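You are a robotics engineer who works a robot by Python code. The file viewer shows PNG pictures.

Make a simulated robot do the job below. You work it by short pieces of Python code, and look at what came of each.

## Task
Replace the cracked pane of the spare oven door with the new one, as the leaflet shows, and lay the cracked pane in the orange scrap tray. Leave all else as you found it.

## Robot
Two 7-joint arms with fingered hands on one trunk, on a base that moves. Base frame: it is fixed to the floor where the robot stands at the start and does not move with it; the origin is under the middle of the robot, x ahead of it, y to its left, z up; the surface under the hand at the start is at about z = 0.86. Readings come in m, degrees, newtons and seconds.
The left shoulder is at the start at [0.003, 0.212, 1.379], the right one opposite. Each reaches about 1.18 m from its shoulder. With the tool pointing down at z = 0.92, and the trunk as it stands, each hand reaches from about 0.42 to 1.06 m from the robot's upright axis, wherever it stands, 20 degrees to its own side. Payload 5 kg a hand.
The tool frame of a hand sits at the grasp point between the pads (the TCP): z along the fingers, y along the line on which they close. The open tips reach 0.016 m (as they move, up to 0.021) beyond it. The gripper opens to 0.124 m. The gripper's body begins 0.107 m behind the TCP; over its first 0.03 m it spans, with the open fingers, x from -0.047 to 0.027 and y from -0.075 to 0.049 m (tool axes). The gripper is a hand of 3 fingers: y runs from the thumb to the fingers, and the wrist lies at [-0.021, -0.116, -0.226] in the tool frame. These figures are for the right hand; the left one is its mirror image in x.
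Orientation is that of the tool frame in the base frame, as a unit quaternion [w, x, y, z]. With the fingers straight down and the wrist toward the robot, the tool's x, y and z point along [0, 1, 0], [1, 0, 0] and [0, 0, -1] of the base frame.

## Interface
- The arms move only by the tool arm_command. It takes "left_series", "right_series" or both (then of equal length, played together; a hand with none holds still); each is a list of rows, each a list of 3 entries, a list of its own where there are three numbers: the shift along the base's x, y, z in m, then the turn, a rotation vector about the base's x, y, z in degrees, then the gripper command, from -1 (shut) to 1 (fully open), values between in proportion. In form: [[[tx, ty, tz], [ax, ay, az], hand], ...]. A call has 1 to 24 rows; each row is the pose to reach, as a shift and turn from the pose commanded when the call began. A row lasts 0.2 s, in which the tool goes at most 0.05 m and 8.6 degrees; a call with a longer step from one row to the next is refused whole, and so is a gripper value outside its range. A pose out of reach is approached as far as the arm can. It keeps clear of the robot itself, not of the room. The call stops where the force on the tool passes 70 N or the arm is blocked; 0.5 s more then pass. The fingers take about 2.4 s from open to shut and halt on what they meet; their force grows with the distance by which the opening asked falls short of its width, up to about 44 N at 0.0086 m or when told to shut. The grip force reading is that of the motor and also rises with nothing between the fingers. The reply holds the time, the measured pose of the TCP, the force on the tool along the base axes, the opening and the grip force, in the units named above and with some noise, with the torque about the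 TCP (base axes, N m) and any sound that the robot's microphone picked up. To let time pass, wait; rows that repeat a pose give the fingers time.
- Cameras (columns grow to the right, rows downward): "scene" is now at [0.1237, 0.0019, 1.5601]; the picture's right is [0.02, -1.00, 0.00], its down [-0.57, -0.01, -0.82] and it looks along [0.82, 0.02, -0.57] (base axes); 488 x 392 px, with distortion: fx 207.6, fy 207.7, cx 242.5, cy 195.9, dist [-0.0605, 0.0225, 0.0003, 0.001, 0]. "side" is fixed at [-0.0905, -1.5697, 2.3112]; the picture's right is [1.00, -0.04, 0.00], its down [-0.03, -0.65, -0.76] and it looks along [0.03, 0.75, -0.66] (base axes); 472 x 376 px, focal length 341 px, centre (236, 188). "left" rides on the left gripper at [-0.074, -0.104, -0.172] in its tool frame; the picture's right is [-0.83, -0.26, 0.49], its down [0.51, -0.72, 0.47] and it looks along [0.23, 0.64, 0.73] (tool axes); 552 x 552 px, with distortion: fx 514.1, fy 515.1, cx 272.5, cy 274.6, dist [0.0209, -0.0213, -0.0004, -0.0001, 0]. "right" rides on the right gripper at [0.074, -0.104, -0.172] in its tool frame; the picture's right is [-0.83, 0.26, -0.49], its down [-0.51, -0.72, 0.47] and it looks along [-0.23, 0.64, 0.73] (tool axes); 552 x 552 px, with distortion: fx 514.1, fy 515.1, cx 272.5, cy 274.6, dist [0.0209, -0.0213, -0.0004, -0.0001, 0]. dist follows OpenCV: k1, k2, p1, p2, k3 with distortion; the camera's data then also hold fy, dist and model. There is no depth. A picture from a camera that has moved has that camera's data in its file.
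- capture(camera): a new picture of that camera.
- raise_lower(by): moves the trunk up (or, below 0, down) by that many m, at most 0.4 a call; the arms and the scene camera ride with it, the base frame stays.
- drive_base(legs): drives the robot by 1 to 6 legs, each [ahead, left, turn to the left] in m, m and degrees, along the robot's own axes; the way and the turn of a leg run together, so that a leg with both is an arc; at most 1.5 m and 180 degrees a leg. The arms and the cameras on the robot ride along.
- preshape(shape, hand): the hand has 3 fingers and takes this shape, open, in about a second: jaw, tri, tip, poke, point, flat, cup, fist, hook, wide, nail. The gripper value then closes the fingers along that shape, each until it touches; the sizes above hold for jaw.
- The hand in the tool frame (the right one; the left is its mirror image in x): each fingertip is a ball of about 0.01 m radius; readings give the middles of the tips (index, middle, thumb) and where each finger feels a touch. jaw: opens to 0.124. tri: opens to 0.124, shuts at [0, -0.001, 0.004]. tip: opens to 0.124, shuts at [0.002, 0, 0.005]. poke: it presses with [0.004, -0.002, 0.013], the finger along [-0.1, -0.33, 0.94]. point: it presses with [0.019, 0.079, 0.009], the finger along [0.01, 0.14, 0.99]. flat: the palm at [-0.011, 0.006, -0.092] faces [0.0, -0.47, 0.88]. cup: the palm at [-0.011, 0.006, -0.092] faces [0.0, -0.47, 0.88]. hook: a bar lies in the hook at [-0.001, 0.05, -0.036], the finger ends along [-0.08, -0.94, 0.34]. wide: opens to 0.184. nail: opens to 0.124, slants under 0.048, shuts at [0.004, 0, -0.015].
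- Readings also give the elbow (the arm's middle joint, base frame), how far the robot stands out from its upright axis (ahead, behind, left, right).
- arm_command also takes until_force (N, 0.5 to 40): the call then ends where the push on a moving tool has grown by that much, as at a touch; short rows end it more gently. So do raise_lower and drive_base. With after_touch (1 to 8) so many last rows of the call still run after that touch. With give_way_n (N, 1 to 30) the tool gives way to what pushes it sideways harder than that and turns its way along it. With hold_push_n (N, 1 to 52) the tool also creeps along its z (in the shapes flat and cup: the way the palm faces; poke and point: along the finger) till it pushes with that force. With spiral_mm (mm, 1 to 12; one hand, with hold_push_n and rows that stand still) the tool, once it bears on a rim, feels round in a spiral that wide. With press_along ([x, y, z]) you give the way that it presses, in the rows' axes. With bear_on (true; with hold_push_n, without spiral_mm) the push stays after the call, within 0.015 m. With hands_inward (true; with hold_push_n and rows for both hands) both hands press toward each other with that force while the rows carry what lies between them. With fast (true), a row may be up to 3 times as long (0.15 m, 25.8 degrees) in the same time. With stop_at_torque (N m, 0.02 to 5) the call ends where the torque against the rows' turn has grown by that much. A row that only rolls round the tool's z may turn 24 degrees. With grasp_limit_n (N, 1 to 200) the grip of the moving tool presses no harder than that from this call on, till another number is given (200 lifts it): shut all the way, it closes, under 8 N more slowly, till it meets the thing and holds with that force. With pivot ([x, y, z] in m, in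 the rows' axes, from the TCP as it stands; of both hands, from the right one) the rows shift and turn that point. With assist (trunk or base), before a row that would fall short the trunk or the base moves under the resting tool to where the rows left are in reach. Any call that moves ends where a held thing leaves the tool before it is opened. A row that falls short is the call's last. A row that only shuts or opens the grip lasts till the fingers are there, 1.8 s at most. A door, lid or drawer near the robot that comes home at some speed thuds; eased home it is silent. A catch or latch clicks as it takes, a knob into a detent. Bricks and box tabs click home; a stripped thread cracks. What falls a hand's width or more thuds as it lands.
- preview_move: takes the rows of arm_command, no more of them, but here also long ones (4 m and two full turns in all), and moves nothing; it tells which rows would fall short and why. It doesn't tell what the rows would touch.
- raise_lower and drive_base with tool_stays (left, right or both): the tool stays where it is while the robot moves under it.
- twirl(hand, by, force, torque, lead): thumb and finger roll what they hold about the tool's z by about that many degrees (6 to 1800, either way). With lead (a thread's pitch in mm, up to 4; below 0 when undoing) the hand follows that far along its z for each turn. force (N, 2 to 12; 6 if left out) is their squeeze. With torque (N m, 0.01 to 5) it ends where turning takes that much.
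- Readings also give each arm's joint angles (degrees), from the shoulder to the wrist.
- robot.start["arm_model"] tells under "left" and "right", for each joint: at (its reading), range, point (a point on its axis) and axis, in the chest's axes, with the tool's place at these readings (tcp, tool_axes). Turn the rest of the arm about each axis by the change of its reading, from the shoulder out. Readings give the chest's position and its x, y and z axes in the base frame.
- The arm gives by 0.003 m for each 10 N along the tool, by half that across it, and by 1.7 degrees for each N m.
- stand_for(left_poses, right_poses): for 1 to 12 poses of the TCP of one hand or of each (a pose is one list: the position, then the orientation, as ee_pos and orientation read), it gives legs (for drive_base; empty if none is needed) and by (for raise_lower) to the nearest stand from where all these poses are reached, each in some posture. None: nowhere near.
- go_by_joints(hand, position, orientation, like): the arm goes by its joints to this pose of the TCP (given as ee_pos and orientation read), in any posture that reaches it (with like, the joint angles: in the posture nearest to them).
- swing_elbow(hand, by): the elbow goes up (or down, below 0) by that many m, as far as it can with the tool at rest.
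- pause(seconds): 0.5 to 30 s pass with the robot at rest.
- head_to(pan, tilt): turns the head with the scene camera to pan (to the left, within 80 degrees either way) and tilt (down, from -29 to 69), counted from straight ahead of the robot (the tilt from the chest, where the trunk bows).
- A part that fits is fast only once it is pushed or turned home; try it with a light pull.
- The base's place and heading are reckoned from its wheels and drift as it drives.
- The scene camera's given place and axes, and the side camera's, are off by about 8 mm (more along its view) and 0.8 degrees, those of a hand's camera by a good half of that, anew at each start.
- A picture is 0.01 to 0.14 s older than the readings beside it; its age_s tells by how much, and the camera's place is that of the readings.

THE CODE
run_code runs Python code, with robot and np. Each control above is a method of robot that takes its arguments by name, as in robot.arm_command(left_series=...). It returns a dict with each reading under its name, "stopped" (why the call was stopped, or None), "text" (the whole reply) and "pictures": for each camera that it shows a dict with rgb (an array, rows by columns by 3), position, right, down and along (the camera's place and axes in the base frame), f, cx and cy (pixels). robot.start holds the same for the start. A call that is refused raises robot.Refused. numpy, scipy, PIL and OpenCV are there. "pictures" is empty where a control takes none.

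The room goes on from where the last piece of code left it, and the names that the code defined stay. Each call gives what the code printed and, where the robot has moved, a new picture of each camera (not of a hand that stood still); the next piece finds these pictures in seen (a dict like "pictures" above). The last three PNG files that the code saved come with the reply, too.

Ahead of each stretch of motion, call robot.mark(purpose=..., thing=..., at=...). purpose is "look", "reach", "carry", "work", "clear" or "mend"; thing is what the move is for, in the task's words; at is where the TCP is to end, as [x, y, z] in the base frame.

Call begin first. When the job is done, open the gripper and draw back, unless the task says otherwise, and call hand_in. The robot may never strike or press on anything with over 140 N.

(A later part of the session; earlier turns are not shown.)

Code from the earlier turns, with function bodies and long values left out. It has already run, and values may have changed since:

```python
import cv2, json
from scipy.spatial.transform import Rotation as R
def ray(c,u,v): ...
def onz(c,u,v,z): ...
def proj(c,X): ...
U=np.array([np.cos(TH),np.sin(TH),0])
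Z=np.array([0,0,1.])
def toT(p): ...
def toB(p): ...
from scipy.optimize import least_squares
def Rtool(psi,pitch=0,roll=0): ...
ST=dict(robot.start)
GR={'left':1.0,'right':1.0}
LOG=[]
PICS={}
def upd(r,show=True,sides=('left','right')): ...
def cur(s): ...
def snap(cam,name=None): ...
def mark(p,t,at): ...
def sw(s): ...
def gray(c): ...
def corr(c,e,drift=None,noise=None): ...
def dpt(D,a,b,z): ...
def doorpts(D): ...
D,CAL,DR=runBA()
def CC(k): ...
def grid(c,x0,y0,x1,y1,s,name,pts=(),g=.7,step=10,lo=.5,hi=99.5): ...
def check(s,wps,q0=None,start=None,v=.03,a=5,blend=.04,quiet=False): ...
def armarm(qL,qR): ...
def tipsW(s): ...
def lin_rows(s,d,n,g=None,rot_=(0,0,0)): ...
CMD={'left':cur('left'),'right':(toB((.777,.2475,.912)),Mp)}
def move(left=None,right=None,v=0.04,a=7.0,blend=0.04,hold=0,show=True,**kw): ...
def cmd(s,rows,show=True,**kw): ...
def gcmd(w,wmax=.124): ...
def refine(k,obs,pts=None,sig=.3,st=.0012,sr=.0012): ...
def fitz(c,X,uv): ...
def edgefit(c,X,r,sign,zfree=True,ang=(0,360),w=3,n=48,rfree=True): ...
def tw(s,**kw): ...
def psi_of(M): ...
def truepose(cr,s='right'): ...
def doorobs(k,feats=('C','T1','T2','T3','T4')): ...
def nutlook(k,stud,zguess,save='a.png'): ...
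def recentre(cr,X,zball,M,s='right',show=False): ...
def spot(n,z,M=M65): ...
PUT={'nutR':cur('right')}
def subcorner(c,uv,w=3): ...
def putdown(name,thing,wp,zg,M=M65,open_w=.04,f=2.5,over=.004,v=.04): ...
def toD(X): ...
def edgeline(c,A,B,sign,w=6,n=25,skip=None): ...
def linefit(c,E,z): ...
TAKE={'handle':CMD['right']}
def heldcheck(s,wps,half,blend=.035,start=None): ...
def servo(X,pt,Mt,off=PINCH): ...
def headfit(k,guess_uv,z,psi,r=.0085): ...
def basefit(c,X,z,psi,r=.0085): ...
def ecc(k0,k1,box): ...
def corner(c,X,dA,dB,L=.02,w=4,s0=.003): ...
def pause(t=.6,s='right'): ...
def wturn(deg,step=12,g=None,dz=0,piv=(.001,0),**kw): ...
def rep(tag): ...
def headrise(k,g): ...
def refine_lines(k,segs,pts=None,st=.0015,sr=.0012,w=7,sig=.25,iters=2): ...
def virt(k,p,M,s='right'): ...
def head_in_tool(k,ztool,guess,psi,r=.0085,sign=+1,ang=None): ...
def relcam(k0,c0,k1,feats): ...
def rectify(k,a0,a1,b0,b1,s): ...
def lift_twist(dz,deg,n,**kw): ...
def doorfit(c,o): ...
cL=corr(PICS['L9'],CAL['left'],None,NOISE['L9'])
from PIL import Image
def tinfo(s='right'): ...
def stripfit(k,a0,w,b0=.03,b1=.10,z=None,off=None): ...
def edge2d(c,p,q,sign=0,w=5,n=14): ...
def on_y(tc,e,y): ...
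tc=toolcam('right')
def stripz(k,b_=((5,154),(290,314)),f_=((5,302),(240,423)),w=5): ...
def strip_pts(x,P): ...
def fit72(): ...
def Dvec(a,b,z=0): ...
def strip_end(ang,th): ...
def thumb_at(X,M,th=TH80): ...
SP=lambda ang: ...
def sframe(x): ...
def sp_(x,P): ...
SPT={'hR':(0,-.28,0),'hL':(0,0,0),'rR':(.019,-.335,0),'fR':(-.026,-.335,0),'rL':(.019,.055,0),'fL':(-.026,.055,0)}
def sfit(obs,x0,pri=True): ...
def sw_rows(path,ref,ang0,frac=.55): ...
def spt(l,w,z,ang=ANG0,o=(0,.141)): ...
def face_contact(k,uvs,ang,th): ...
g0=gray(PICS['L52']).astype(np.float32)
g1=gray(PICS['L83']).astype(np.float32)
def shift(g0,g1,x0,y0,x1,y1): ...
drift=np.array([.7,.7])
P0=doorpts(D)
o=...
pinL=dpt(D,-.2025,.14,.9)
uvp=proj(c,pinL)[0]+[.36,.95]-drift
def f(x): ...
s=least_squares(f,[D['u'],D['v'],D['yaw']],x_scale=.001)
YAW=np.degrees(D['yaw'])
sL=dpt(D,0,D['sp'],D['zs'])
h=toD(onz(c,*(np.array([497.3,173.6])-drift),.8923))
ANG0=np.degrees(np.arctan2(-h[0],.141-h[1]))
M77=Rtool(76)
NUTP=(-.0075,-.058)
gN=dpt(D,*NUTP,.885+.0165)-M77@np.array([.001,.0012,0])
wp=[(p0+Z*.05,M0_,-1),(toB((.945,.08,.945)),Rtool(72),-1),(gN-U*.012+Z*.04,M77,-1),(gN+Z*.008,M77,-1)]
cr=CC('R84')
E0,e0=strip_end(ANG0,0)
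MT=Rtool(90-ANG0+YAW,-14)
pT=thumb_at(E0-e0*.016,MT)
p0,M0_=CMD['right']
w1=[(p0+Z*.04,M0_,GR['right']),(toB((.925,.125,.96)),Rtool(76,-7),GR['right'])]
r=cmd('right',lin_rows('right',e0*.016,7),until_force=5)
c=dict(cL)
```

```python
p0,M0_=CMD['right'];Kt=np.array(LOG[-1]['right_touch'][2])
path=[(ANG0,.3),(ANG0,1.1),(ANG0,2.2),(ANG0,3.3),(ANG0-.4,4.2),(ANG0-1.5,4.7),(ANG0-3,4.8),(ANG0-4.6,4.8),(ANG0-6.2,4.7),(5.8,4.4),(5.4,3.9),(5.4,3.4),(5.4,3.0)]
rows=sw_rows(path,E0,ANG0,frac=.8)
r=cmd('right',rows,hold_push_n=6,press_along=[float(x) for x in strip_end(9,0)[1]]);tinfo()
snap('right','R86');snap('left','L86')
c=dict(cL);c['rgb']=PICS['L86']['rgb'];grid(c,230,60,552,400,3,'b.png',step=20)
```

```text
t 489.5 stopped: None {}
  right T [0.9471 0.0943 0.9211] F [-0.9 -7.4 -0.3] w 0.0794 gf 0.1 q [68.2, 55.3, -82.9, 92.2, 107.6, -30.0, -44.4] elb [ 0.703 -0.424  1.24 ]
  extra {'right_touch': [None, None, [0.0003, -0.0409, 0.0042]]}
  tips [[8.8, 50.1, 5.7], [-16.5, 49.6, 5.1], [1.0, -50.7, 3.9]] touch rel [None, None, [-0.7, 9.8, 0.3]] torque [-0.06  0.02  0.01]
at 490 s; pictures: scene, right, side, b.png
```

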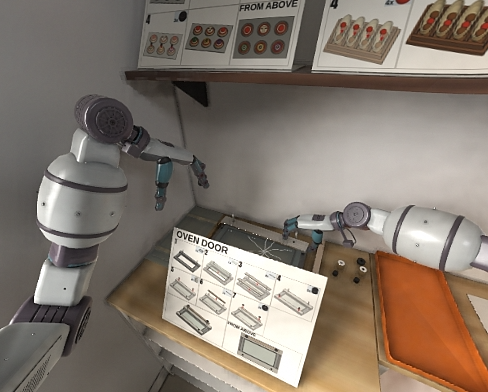

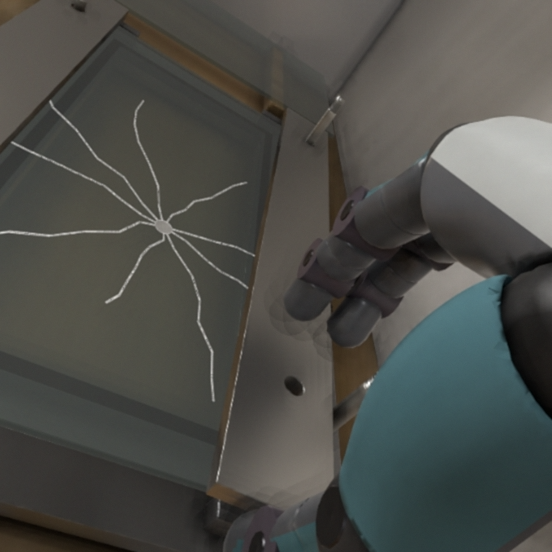

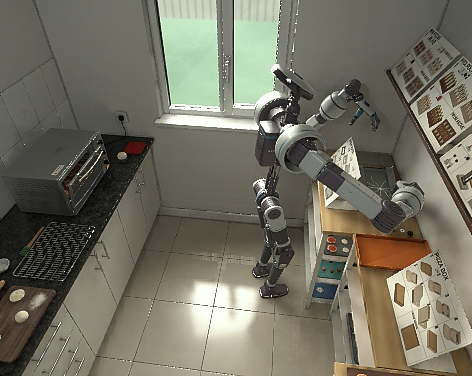

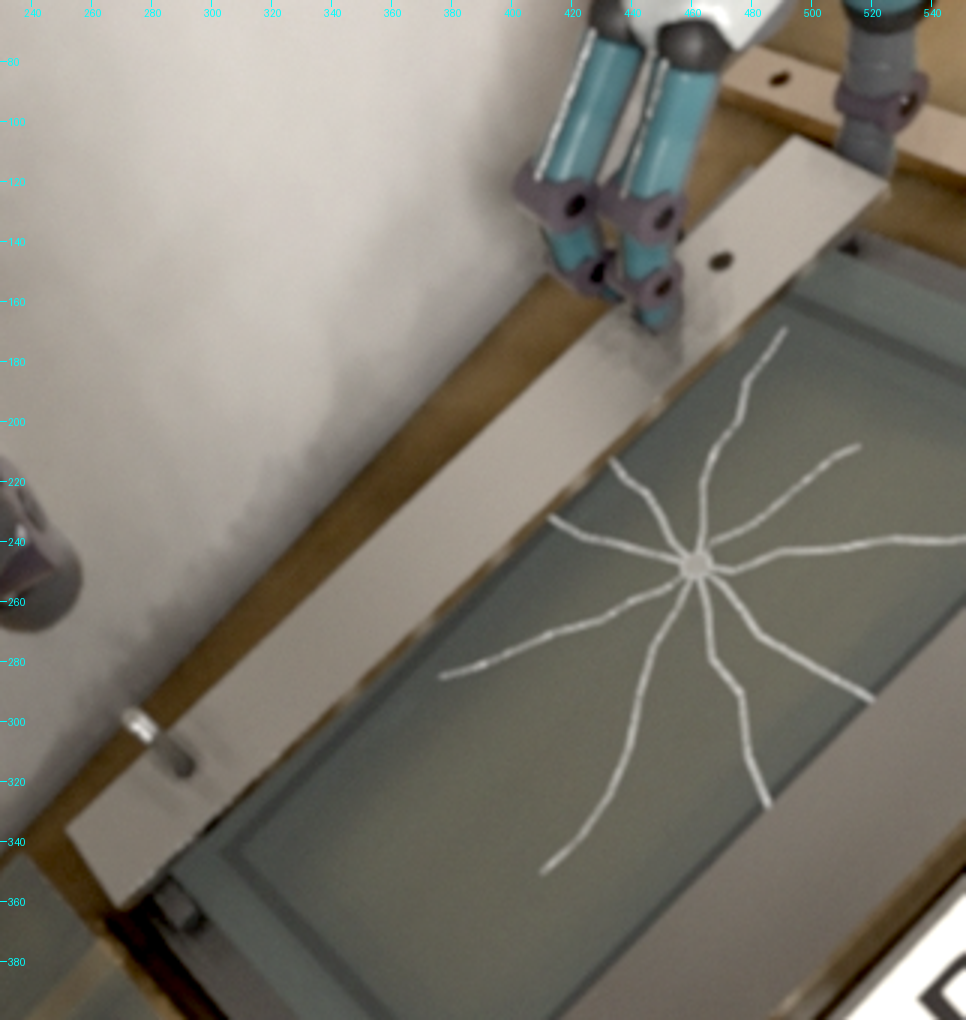

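```python
ANG1=5.4;e1_=strip_end(ANG1,0)[1]
p0,M0_=CMD['right']
MG=Rtool(-ANG1+YAW,-2,-3)
gG=spt(-.105,-.0036,.8847+.0124+.0036,ANG1)-MG@np.array([-.002,-.0008,0])
mark('reach','rear strip',gG)
cmd('right',[[-Z*.0015,[0,0,0],GR['right']],[-Z*.002-e1_*.004,[0,0,0],GR['right']],[-Z*.002-e1_*.012,[0,0,0],GR['right']]],show=False)
p0,M0_=CMD['right']
wp=[(p0+Z*.065-U*.005,M0_,GR['right']),(toB((.935,.19,.99)),Rtool(35,-6),gcmd(.07)),(gG+Z*.05,MG,gcmd(.062)),(gG+Z*.014,MG,gcmd(.062))]
q,_=check('right',wp,blend=.025);print(armarm(ST['left_joint angles'],q))
move(right=wp,blend=.025);tinfo()
snap('right','R87');snap('left','L87')
c=dict(cL);c['rgb']=PICS['L87']['rgb'];grid(c,230,60,552,400,3,'b.png',step=20)
```

```text
check right {'leaf': (0.046, 'fore'), 'rear': (0.031, 'palm'), 'left': (0.238, 'cam'), 'shelf': (0.148, 'upper')} margin [91.0, 43.0, 56.0, 37.0, 56.0, 25.0, 81.0] swivel 76 q [71.0, 20.0, -82.0, 81.0, 28.0, -88.0, 91.0]
(0.057, 'finger', 'fore')
t 494.8 stopped: None {}
  right T [0.9654 0.2853 0.9132] F [-0.6 -0.  -0.8] w 0.0614 gf 0.0 q [70.2, 19.7, -80.8, 81.5, 26.4, -88.7, 89.7] elb [ 0.752 -0.141  1.181]
  tips [[7.6, 39.5, 4.9], [-15.0, 40.0, 4.1], [0.3, -41.4, 4.3]] touch rel None torque [0.02 0.01 0.02]
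at 495 s; pictures: scene, right, side, b.png
```

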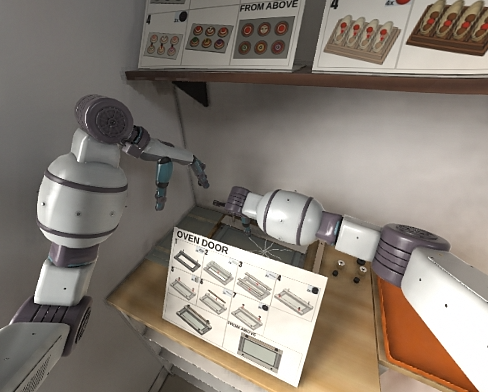

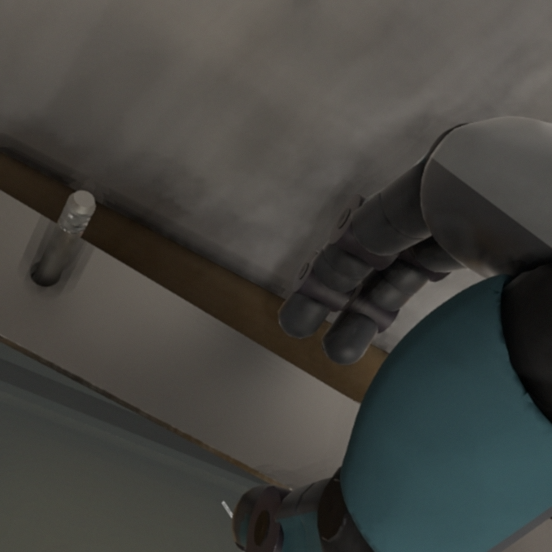

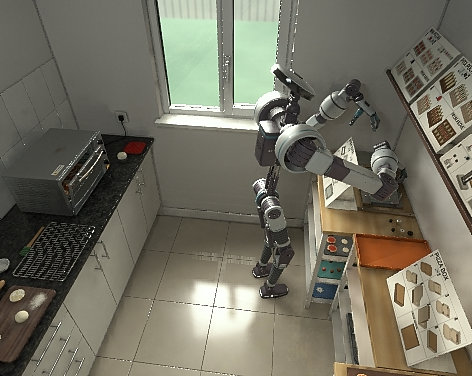

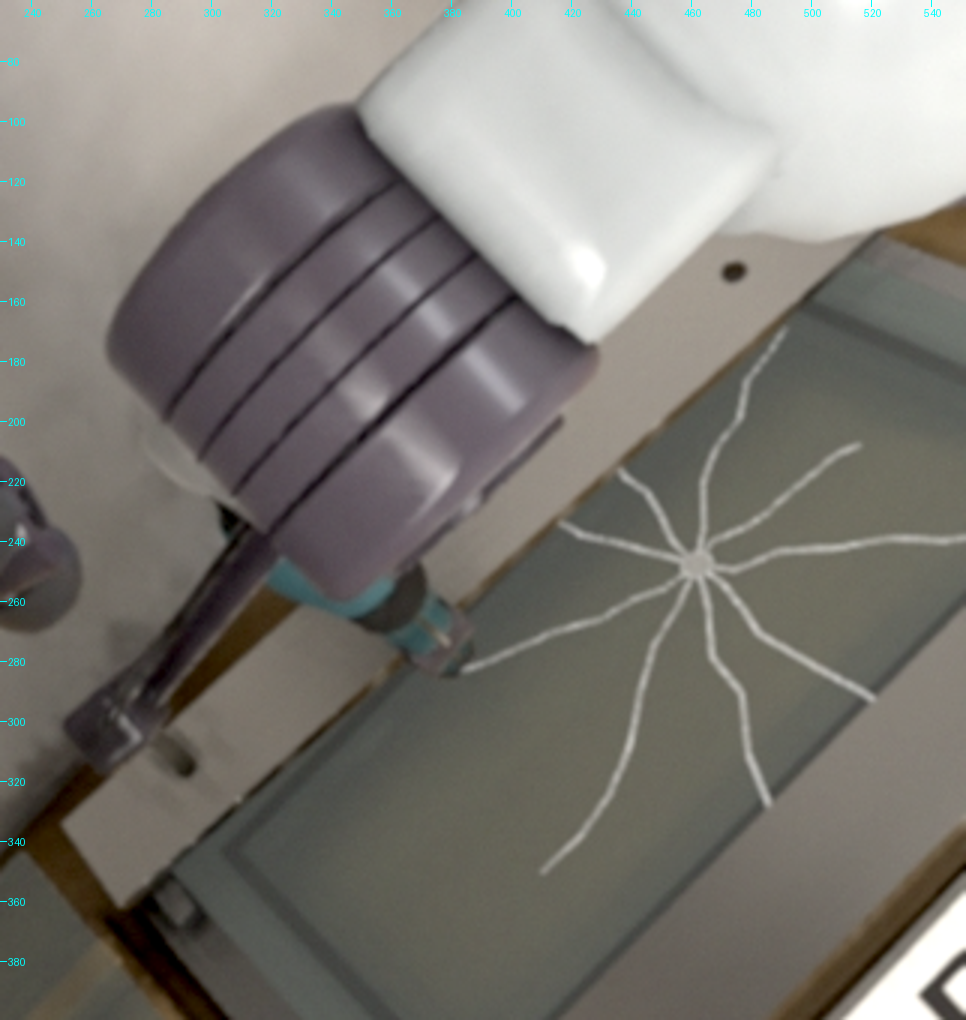

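```python
def linres(cam,A,B,E):
    n=np.cross(A-cam['position'],B-cam['position']);n/=np.linalg.norm(n);return [ray(cam,*e)[1]@n*514 for e in E]
Eb=edge2d(PICS['R87'],(100,251),(345,395),sign=-1,w=4);Eb=np.vstack([edge2d(PICS['R87'],(3,192),(50,220),sign=-1,w=4,n=3),Eb])
Ef=edge2d(PICS['R87'],(5,340),(270,478),sign=1,w=3)
Lf=np.vstack([edge2d(PICS['L87'],(440,207),(515,143),sign=0,w=3,n=6),edge2d(PICS['L87'],(280,350),(305,328),sign=0,w=3,n=3)])
def f(y):
    x=y[:6];cr=corr(PICS['R87'],CAL['right'],None,y[6:12]);P=sp_(x,[SPT[n] for n in('hR','rL','fL','hL','rR','fR')])
    r=list(((proj(c,P[:3])+drift-np.array([(474,150),(249.5,333.5),(269,362)]))/.6).ravel())
    r+=list((proj(cr,[P[3],sL,doorpts(D)['T1']])-np.array([(45,272),(82.5,198),(223,502)])).ravel()/1.0)
    r+=list(np.array(linres(cr,P[1],P[4],Eb))/.8)+list(np.array(linres(cr,P[2],P[5],Ef))/.8)
    bot=toD(sp_(x,[(-.026,.046,-.007)])[0])
    return np.r_[r,x[0]/.0007,(x[1]-.14)/.0007,(bot[2]-.8853)/.0005,y[6:9]/.0015,y[9:]/.002]
s=least_squares(f,[0,.14,.896,6,3,-3,0,0,0,0,0,0],x_scale=[.001]*3+[.2]*3+[.001]*6);print(s.x.round(4),np.abs(s.fun).max())
x=s.x[:6];crt=corr(PICS['R87'],CAL['right'],None,s.x[6:]);pt,Mt=truepose(crt)
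print('top edges at the grip',[toD(p).round(4) for p in sp_(x,[(-.026,-.105,0),(.019,-.105,0),(0,-.19,-.007)])])
print('tips',[toD(pt+Mt@np.array(t)).round(4) for t in ST['right_fingertips']],toT(pt-cur('right')[0]))
grid(PICS['R87'],0,150,400,552,3,'a.png',[tuple(e) for e in np.vstack([Eb,Ef])],step=50)
```

```text
[ -0.0323   0.1584   0.919   30.8503  30.0357 -19.9395  -0.047    0.0296   0.0701   0.0444   0.0333  -0.1019] 85.92625125389392
top edges at the grip [array([-0.1021,  0.0891,  0.9639]), array([-0.0619,  0.074 ,  0.9772]), array([-0.1163,  0.0131,  1.0084])]
tips [array([-0.0411,  0.0576,  0.9716]), array([-0.0448,  0.0354,  0.9729]), array([-0.1219,  0.0657,  0.9729])] [-0.0667  0.0193  0.0637]
at 495 s; pictures: a.png
```

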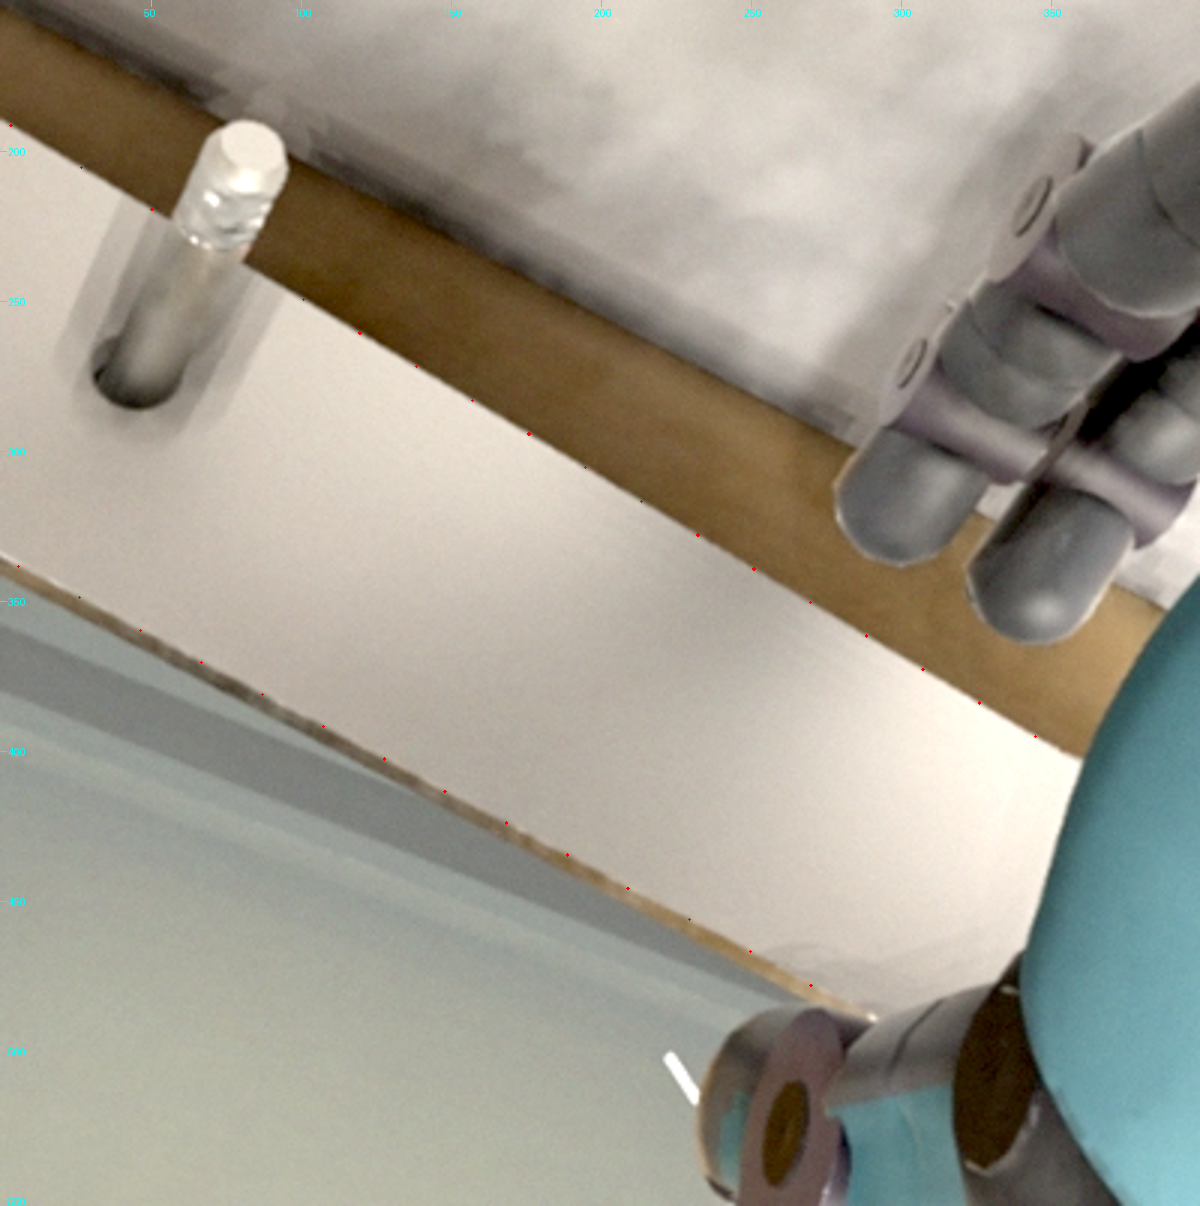

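```python
def f(y):
    x=y[:6];cr=corr(PICS['R87'],CAL['right'],None,y[6:12]);P=sp_(x,[SPT[n] for n in('hR','rL','fL','hL','rR','fR')])
    r=list(((proj(c,P[:3])+drift-np.array([(474,150),(249.5,333.5),(269,362)]))/.6).ravel())
    r+=list((proj(cr,[P[3],sL,doorpts(D)['T2']])-np.array([(45.5,272),(83,200),(222.5,502)])).ravel()/1.0)
    r+=list(np.array(linres(cr,P[1],P[4],Eb))/.8)+list(np.array(linres(cr,P[2],P[5],Ef))/.8)
    bot=toD(sp_(x,[(-.026,.046,-.007)])[0])
    return np.r_[r,x[0]/.0007,(x[1]-.14)/.0007,(bot[2]-.8853)/.0005,y[6:9]/.0015,y[9:]/.002]
s=least_squares(f,[0,.14,.896,6,3,-3,0,0,0,0,0,0],x_scale=[.001]*3+[.2]*3+[.001]*6);print(s.x.round(4),np.abs(s.fun).max(),s.fun[:12].round(1))
x=s.x[:6];crt=corr(PICS['R87'],CAL['right'],None,s.x[6:]);pt,Mt=truepose(crt)
print('top edges at the grip',[toD(p).round(4) for p in sp_(x,[(-.026,-.105,0),(.019,-.105,0),(0,-.19,-.007)])])
print('tips',[toD(pt+Mt@np.array(t)).round(4) for t in ST['right_fingertips']],toT(pt-cur('right')[0]))
```

```text
[ 0.0003  0.1412  0.8982  6.2909  1.8432 -9.5632  0.0005 -0.0023 -0.0014  0.0005 -0.0004 -0.0006] 1.7577728924696365 [ 0.8  0.6  1.6  0.5  1.  -1.1 -0.8  0.8  1.3  0.6 -1.6  0.3]
top edges at the grip [array([-0.0367,  0.0396,  0.8973]), array([0.0075, 0.035 , 0.9047]), array([-0.0193, -0.0479,  0.8974])]
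tips [array([0.0281, 0.0419, 0.9086]), array([0.0266, 0.0194, 0.9106]), array([-0.0531,  0.0417,  0.9063])] [ 0.0021 -0.0018 -0.0009]
at 495 s; pictures: none, as the robot has not moved
```

```python
XS=x.copy();err=pt-cur('right')[0]
MG=Rtool(-6.3+YAW,-5.8,-1.8)
Xg=sp_(XS,[(-.0036,-.125,-.003)])[0]
gG=Xg-MG@np.array([-.002,-.0005,.0045])-err
print(toD(gG+err+MG@np.array([0,-.032,.004])),toT(CMD['right'][0]-cur('right')[0]))
move(right=[(gG+Z*.006,MG,GR['right'])],v=.015,a=2.5,show=False)
r=cmd('right',[[[0,0,0],[0,0,0],GR['right']]]*0+lin_rows('right',-Z*.010,5),until_force=2.5);tinfo()
snap('right','R88')
r=cmd('right',[[[0,0,0],[0,0,0],GR['right']]]*2+[[[0,0,0],[0,0,0],-1]]*2,hold_push_n=3,grasp_limit_n=32);tinfo()
snap('right','R89');snap('left','L89');TAKE['rear']=cur('right')
Image.fromarray(np.hstack([PICS['R88']['rgb'],PICS['R89']['rgb']])).save('a.png')
```

```text
[-0.0474  0.0227  0.8959] [ 0.0017 -0.0011  0.0014]
t 497.6 stopped: stopped in row 4 (right hand): the force on the tool changed by as much as was asked; the commanded pose now lies on the row's line, as far along as the tool got {}
  right T [0.9602 0.2698 0.9065] F [-0.2 -0.   0.1] w 0.061 gf 0.0 q [69.2, 22.1, -82.6, 85.5, 22.3, -89.0, 94.1] elb [ 0.751 -0.161  1.174]
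  tips [[7.6, 39.5, 4.9], [-15.0, 40.0, 4.1], [0.0, -40.4, 3.9]] touch rel None torque [-0.01 -0.01  0.  ]
t 500.1 stopped: None {}
  right T [0.9598 0.2703 0.9074] F [0.9 2.2 6. ] w 0.0359 gf 32.1 q [69.1, 22.0, -82.2, 85.3, 22.8, -88.8, 93.8] elb [ 0.751 -0.161  1.174]
  extra {'left_mean force': [0.01, -0.1, 0.18], 'right_mean force': [0.16, 0.18, 1.62], 'right_touch': [[0.0081, 0.0224, 0.0056], [-0.0165, 0.0207, 0.005], [-0.0001, -0.0244, 0.0077]]}
  tips [[8.2, 28.3, 5.1], [-16.4, 27.9, 5.9], [-0.2, -29.1, 3.0]] touch rel [[-0.1, -5.9, 0.5], [-0.1, -7.2, -0.9], [0.1, 4.7, 4.7]] torque [0.06 0.39 0.02]
at 500 s; pictures: scene, right, side, a.png
```

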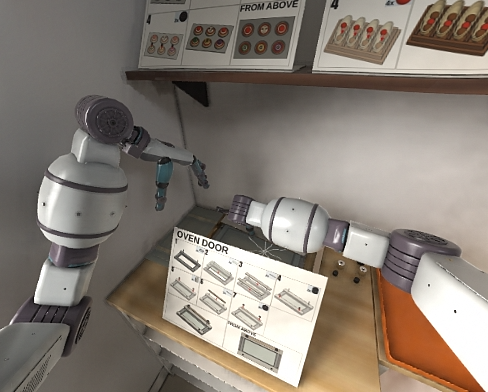

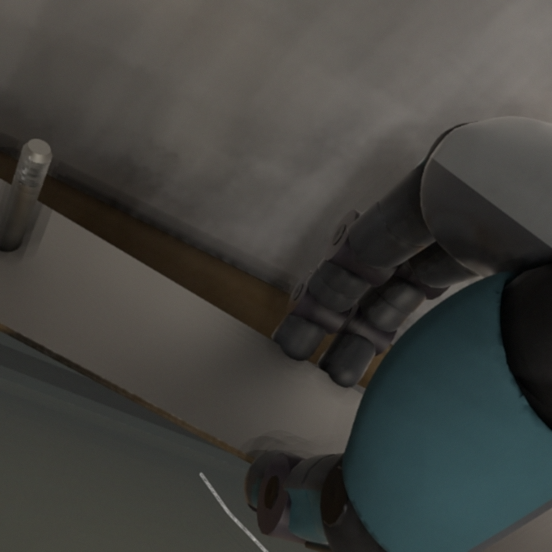

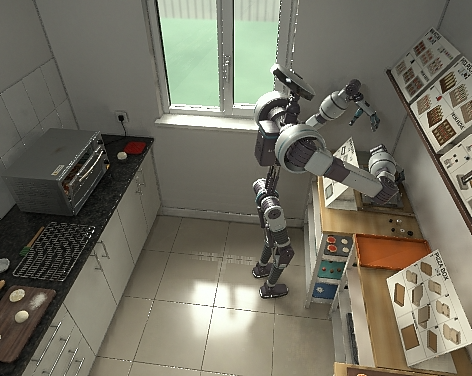

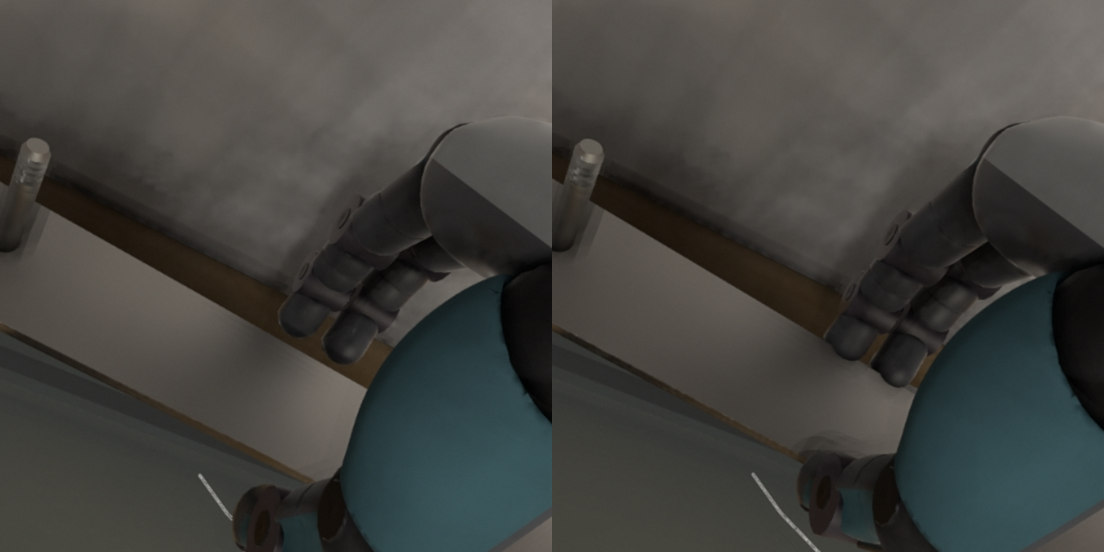

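```python
def edges_tool(k,b_,f_,yb,yf,w=5):
    out=[]
    for seg,y,sg in((b_,yb,-1),(f_,yf,1)):
        E=edge2d(PICS[k],*seg,sign=sg,w=w);X=np.array([on_y(tc,e,y) for e in E]);co=np.polyfit(X[:,0],X[:,2],1)
        out.append([float((np.polyval(co,0)*1000).round(1)),float(np.degrees(co[0]).round(2)),float((np.std(X[:,2]-np.polyval(co,X[:,0]))*1000).round(2))])
    print(k,'finger side',out[0],'thumb side',out[1])
edges_tool('R89',((55,213),(265,335)),((5,326),(235,450)),.0215,-.0235)
for k,st_,t2 in(('R88',(36,150),(200,475.5)),('R89',(38.5,150.5),(201.5,474.5))):
    crr,xx,er=refine(k,{'sL':st_,'T2':t2},st=.002);p_,M_=truepose(crr);print(k,toD(p_).round(4),er,[toD(p_+M_@np.array(t)).round(4) for t in PICS[k]['st']['right_fingertips']])
    print('   strip corners in tool',[(M_.T@(X-p_)*1000).round(1) for X in sp_(XS,[(-.026,-.125,0),(.019,-.125,0)])])
grid(PICS['R89'],0,120,400,552,3,'a.png',step=50)
```

```text
R89 finger side [4.1, -2.48, 0.05] thumb side [9.6, -4.28, 0.2]
R88 [-0.0166  0.0221  0.9042] 1.1468950051435627 [array([0.0238, 0.0252, 0.9031]), array([0.0217, 0.0027, 0.9045]), array([-0.0562,  0.0263,  0.8963])]
   strip corners in tool [array([ -4.7, -22.4,   4.2]), array([-4.5, 22.5,  1.2])]
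R89 [-0.017   0.0227  0.9041] 0.9504249880928342 [array([0.0123, 0.0277, 0.9015]), array([0.0093, 0.0032, 0.9012]), array([-0.0456,  0.0255,  0.8984])]
   strip corners in tool [array([ -5.2, -21.9,   4.3]), array([-5.1, 23. ,  1. ])]
at 500 s; pictures: a.png
```

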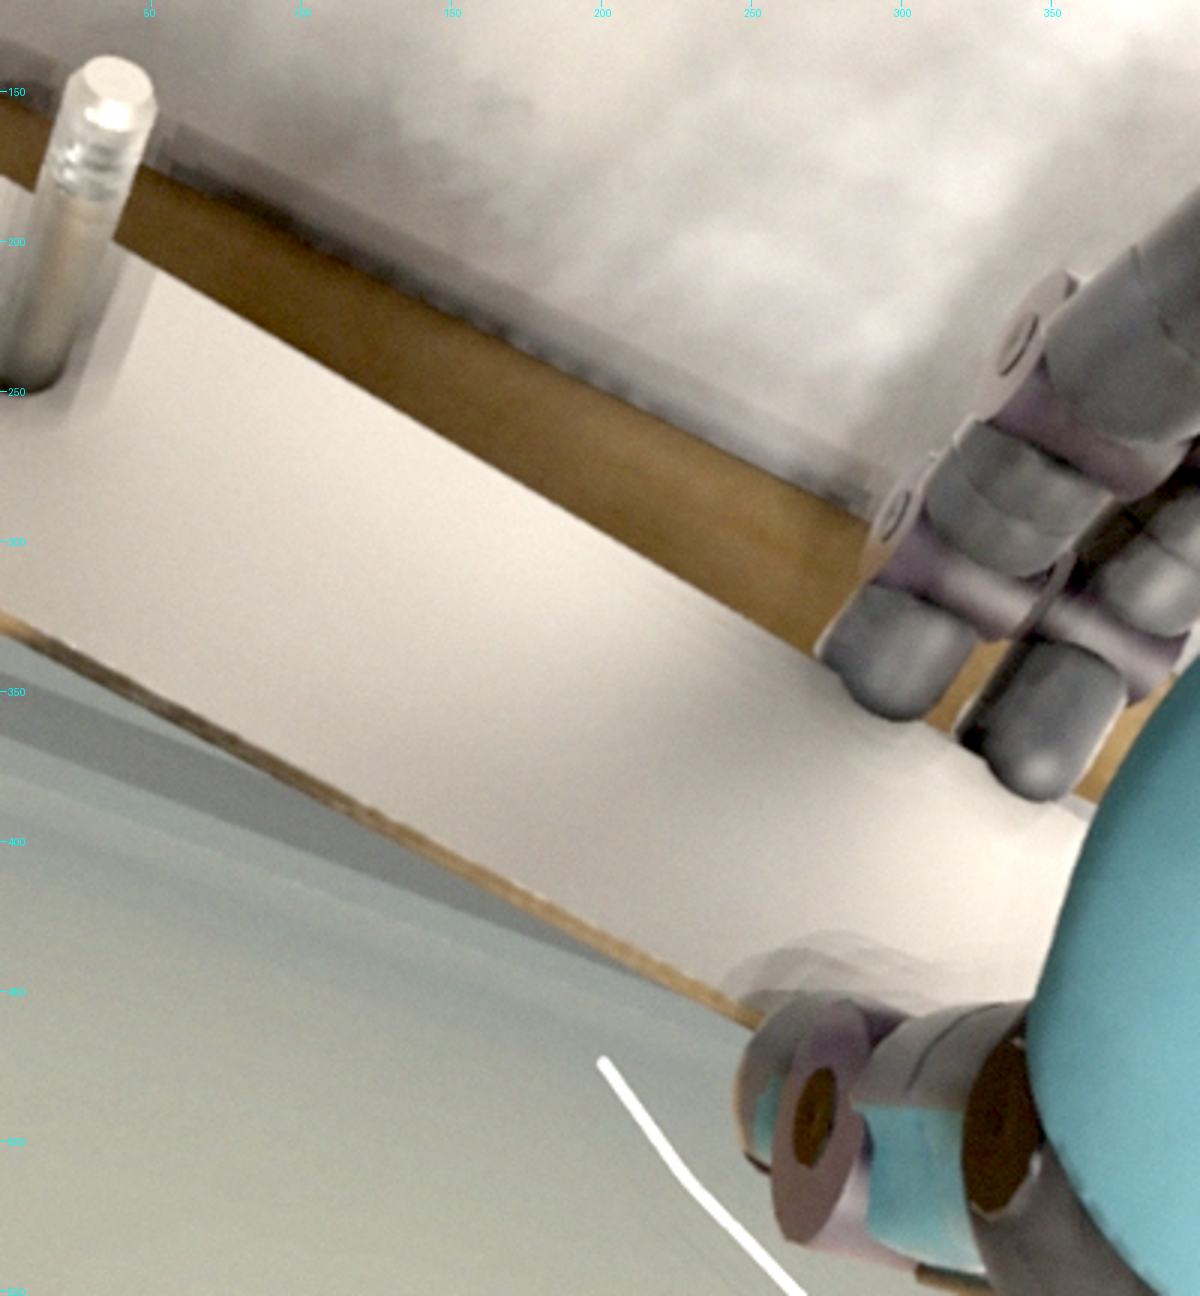

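```python
mark('mend','rear strip',spt(-.197,-.0036,.903,5.3))
p0,M0_=CMD['right'];err=np.array(truepose(refine('R89',{'sL':(38.5,150.5),'T2':(201.5,474.5)},st=.002)[0])[0])-cur('right')[0];print(toT(err))
MP=Rtool(-5.5+YAW,0,-1)
gP=spt(-.1985,-.0036,.8847+.0124+.004,5.4)-MP@np.array([-.004,-.0008,0])-err*np.array([1,1,0])
g=gcmd(.076)
cmd('right',[[[0,0,0],[0,0,0],g]],show=False,grasp_limit_n=200)
move(right=[(p0+Z*.008,M0_,g),(gP+Z*.012,MP,g)],v=.025,blend=.005);tinfo()
snap('right','R90');cr=CC('R90')
grid(cr,100,200,420,552,3,'a.png',[(*q,'red') for q in proj(cr,[dpt(D,NUTP[0]+.014*np.cos(t),NUTP[1]+.014*np.sin(t),.8984)-err for t in np.linspace(-1.5,1.5,13)])],step=20,hi=97)
```

```text
[ 0.0024 -0.0021 -0.0033]
t 505.4 stopped: None {}
  right T [0.9553 0.1955 0.9095] F [-0.2 -0.2  0.2] w 0.0775 gf 0.0 q [67.4, 31.2, -79.6, 93.6, 27.0, -87.6, 91.4] elb [ 0.747 -0.239  1.176]
  tips [[8.0, 46.7, 5.4], [-16.1, 48.5, 5.5], [-0.3, -50.0, 3.6]] touch rel None torque [ 0.01 -0.03  0.01]
at 505 s; pictures: scene, right, left, side, a.png
```

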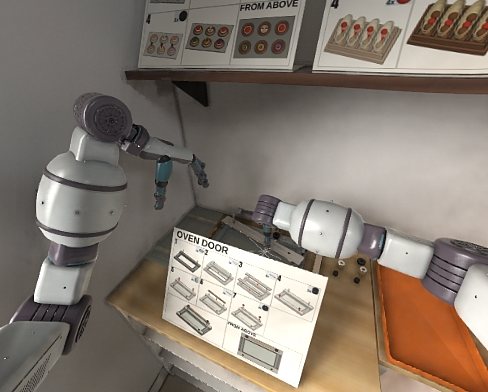

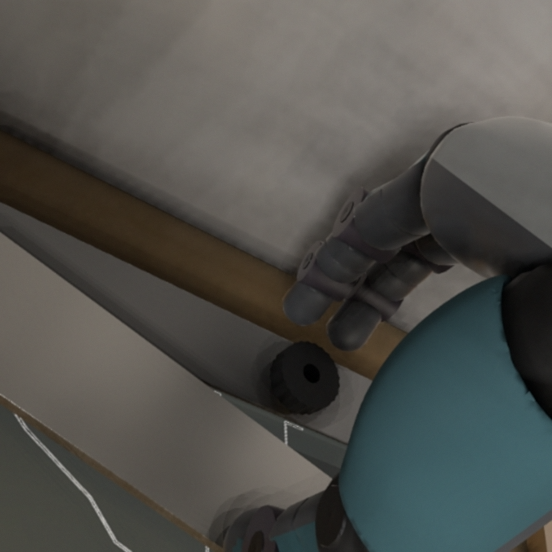

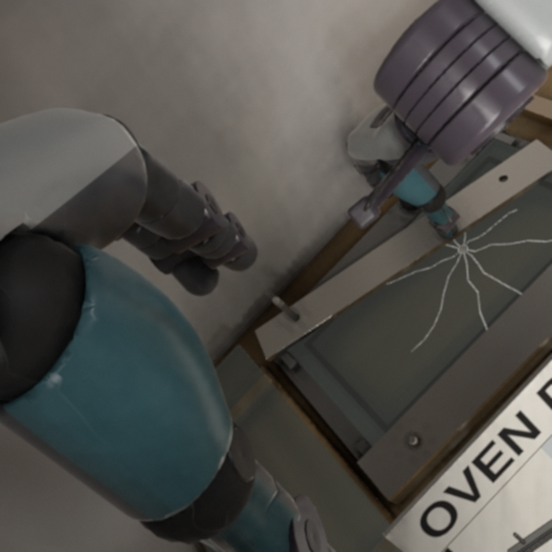

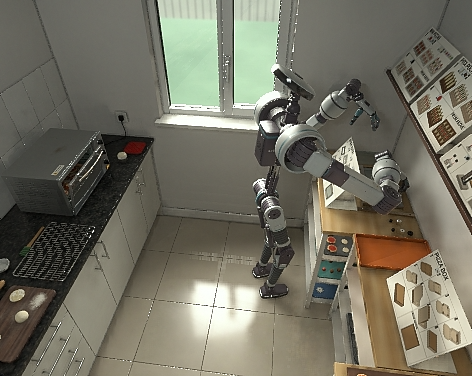

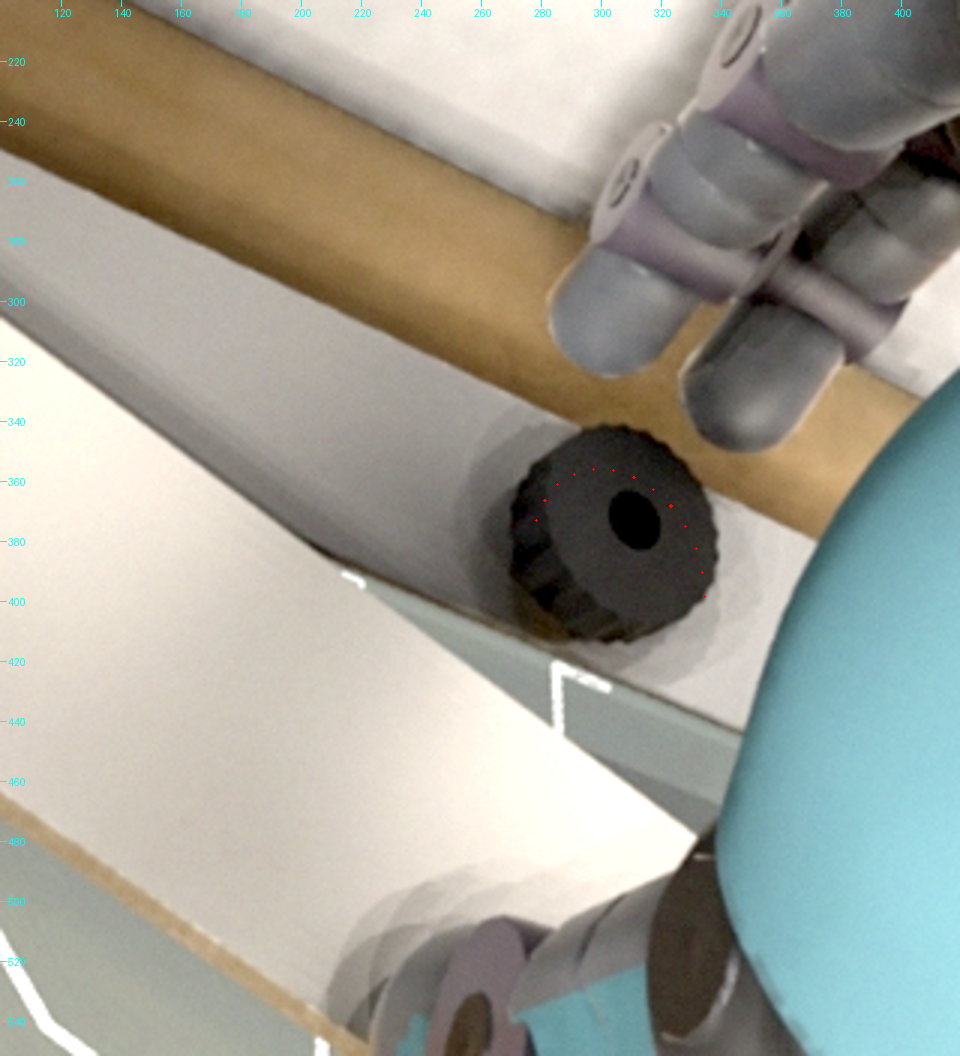

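```python
o={'T2':(17.5,415.5)};print(proj(cr,doorpts(D)['T2']))
Er=edge2d(PICS['R90'],(10,207),(260,330),sign=-1,w=4)
crr,xx,_,res=refine_lines('R90',[(dpt(D,.018,.06,.885),dpt(D,.018,-.015,.885),0),(dpt(D,-.0182,-.03,.885),dpt(D,-.0182,-.08,.885),0)],[(doorpts(D)['T2'],np.array(o['T2']))],st=.002)
pt,Mt=truepose(crr);err=pt-cur('right')[0];print(toT(err),res)
Xn=onz(crr,310.8,372.5,.8984);print('nut',toD(Xn),Mt.T@(Xn-pt),[toD(pt+Mt@np.array(t)).round(4) for t in ST['right_fingertips']])
Eb=edge2d(PICS['R90'],(20,248),(325,474),sign=1,w=4);W=np.array([toD(onz(crr,*e,.8923)) for e in Eb]);co=np.polyfit(W[:,1],W[:,0],1);print('swing',np.degrees(np.arctan(co[0])),'rear edge a at nut',np.polyval(co,-.058),'at stud',np.polyval(co,.14))
```

```text
[[  0.4544 389.0826]]
[ 0.0091  0.0079 -0.0178] 0.8962144919987722
nut [-0.0029 -0.0414  0.8984] [ 0.0019  0.0106 -0.0065] [array([ 0.0339, -0.04  ,  0.887 ]), array([ 0.0327, -0.0642,  0.8873]), array([-0.0631, -0.0362,  0.8872])]
swing 16.867767244997847 rear edge a at nut -0.035984925660947034 at stud 0.02405042414733817
at 505 s; pictures: none, as the robot has not moved
```

```python
crr,xx,_,res=refine_lines('R90',[(dpt(D,.018,.06,.885),dpt(D,.018,-.015,.885),0),(dpt(D,-.0182,-.03,.885),dpt(D,-.0182,-.08,.885),0)],st=.002)
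pt,Mt=truepose(crr);err=pt-cur('right')[0];print(toT(err),res)
Xn=onz(crr,310.8,372.5,.8984);print('nut',toD(Xn),Mt.T@(Xn-pt),[toD(pt+Mt@np.array(t)).round(4) for t in ST['right_fingertips']])
W=np.array([toD(onz(crr,*e,.8923)) for e in Eb]);co=np.polyfit(W[:,1],W[:,0],1);print('swing',np.degrees(np.arctan(co[0])),'rear edge a at nut',np.polyval(co,-.058),'at stud',np.polyval(co,.14))
snap('left','L90');c=dict(cL);c['rgb']=PICS['L90']['rgb'];g1=gray(c).astype(np.float32)
print('leaflet',shift(g0,g1,420,480,545,545),'new pane corner',shift(g0,g1,218,335,245,365),'front pin',shift(g0,g1,398,425,426,453),'stud L',shift(g0,g1,266,289,282,304))
grid(c,470,120,552,200,10,'a.png',step=10)
```

```text
[ 0.0031  0.0007 -0.006 ] 0.261730166039156
nut [-0.0013 -0.0551  0.8984] [-0.0039  0.0184  0.0055] [array([ 0.028 , -0.0458,  0.8988]), array([ 0.0275, -0.07  ,  0.8991]), array([-0.0691, -0.0451,  0.899 ])]
swing 15.028525472981455 rear edge a at nut -0.032312718715006794 at stud 0.020846889956643428
leaflet (0.989, array([1.8 , 0.62])) new pane corner (0.882, array([1.77, 0.22])) front pin (0.902, array([1.52, 2.07])) stud L (0.942, array([-0.88,  0.74]))
at 505 s; pictures: a.png
```

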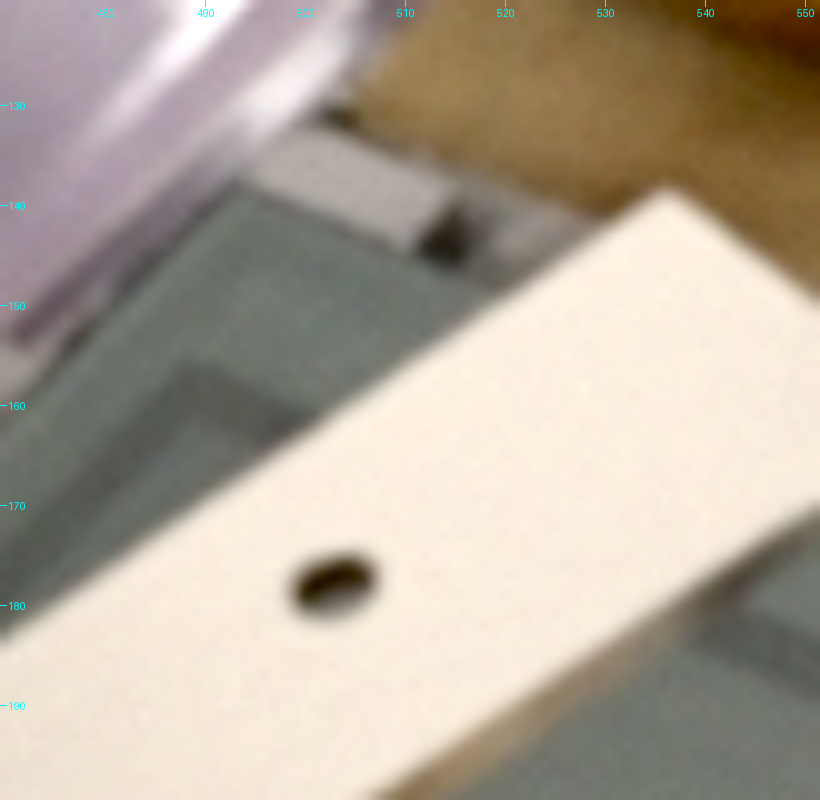

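```python
p0,M0_=CMD['right'];Fp=np.array([0,.047,.005]);M1=M0_@R.from_euler('X',4,degrees=True).as_matrix();yh=M0_[:,1]*[1,1,0]
pa=p0+M0_@Fp-M1@Fp-Z*.001
mark('mend','nut (as a prop for the strip)',pa-yh*.026)
move(right=[(pa,M1,GR['right']),(pa-yh*.026,M1,GR['right'])],v=.008,a=3,blend=.003);tinfo()
snap('right','R91')
ANG0=14.8;E0,e0=strip_end(ANG0,0);MT=Rtool(90-ANG0+YAW,-14)
p0,M0_=CMD['right'];pT=thumb_at(E0-e0*.016,MT);pT[2]=.8998
wp=[(p0+yh*.004+Z*.02,M0_,GR['right']),(p0+Z*.06-U*.01,Rtool(0,0),gcmd(.08)),(toB((.90,.13,.985)),Rtool(50,-9),gcmd(.08)),(pT+Z*.045,MT,gcmd(.08)),(pT+Z*.012,MT,gcmd(.08))]
check('right',wp,blend=.02);mark('mend','rear strip',pT)
move(right=wp,blend=.02)
snap('right','R92');snap('left','L92');cr=CC('R92')
grid(cr,100,200,420,552,3,'a.png',[tuple(p) for p in proj(cr,SP(ANG0))],step=20)
c=dict(cL);c['rgb']=PICS['L92']['rgb'];grid(c,380,60,552,260,5,'b.png',step=20)
```

```text
t 506.9 stopped: None {}
  right T [0.9293 0.1987 0.9118] F [ 0.9 -0.1  0.2] w 0.0779 gf 0.0 q [67.1, 31.4, -78.9, 95.6, 30.9, -89.5, 91.5] elb [ 0.744 -0.242  1.176]
  tips [[8.4, 47.8, 5.3], [-16.1, 48.5, 5.5], [-0.3, -50.0, 3.6]] touch rel None torque [-0.04 -0.02 -0.02]
check right {'leaf': (0.043, 'wrist'), 'rear': (0.058, 'palm'), 'left': (0.331, 'cam'), 'shelf': (0.154, 'upper')} margin [91.0, 55.0, 47.0, 31.0, 83.0, 25.0, 81.0] swivel 100 q [78.0, 58.0, -100.0, 103.0, 81.0, -16.0, -9.0]
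t 510.4 stopped: None {}
  right T [0.8955 0.0962 0.9108] F [ 0.3  0.5 -0.5] w 0.0807 gf 0.0 q [79.9, 58.2, -103.6, 103.5, 79.3, -13.7, -7.1] elb [ 0.713 -0.442  1.293]
at 510 s; pictures: scene, right, side, a.png, b.png
```

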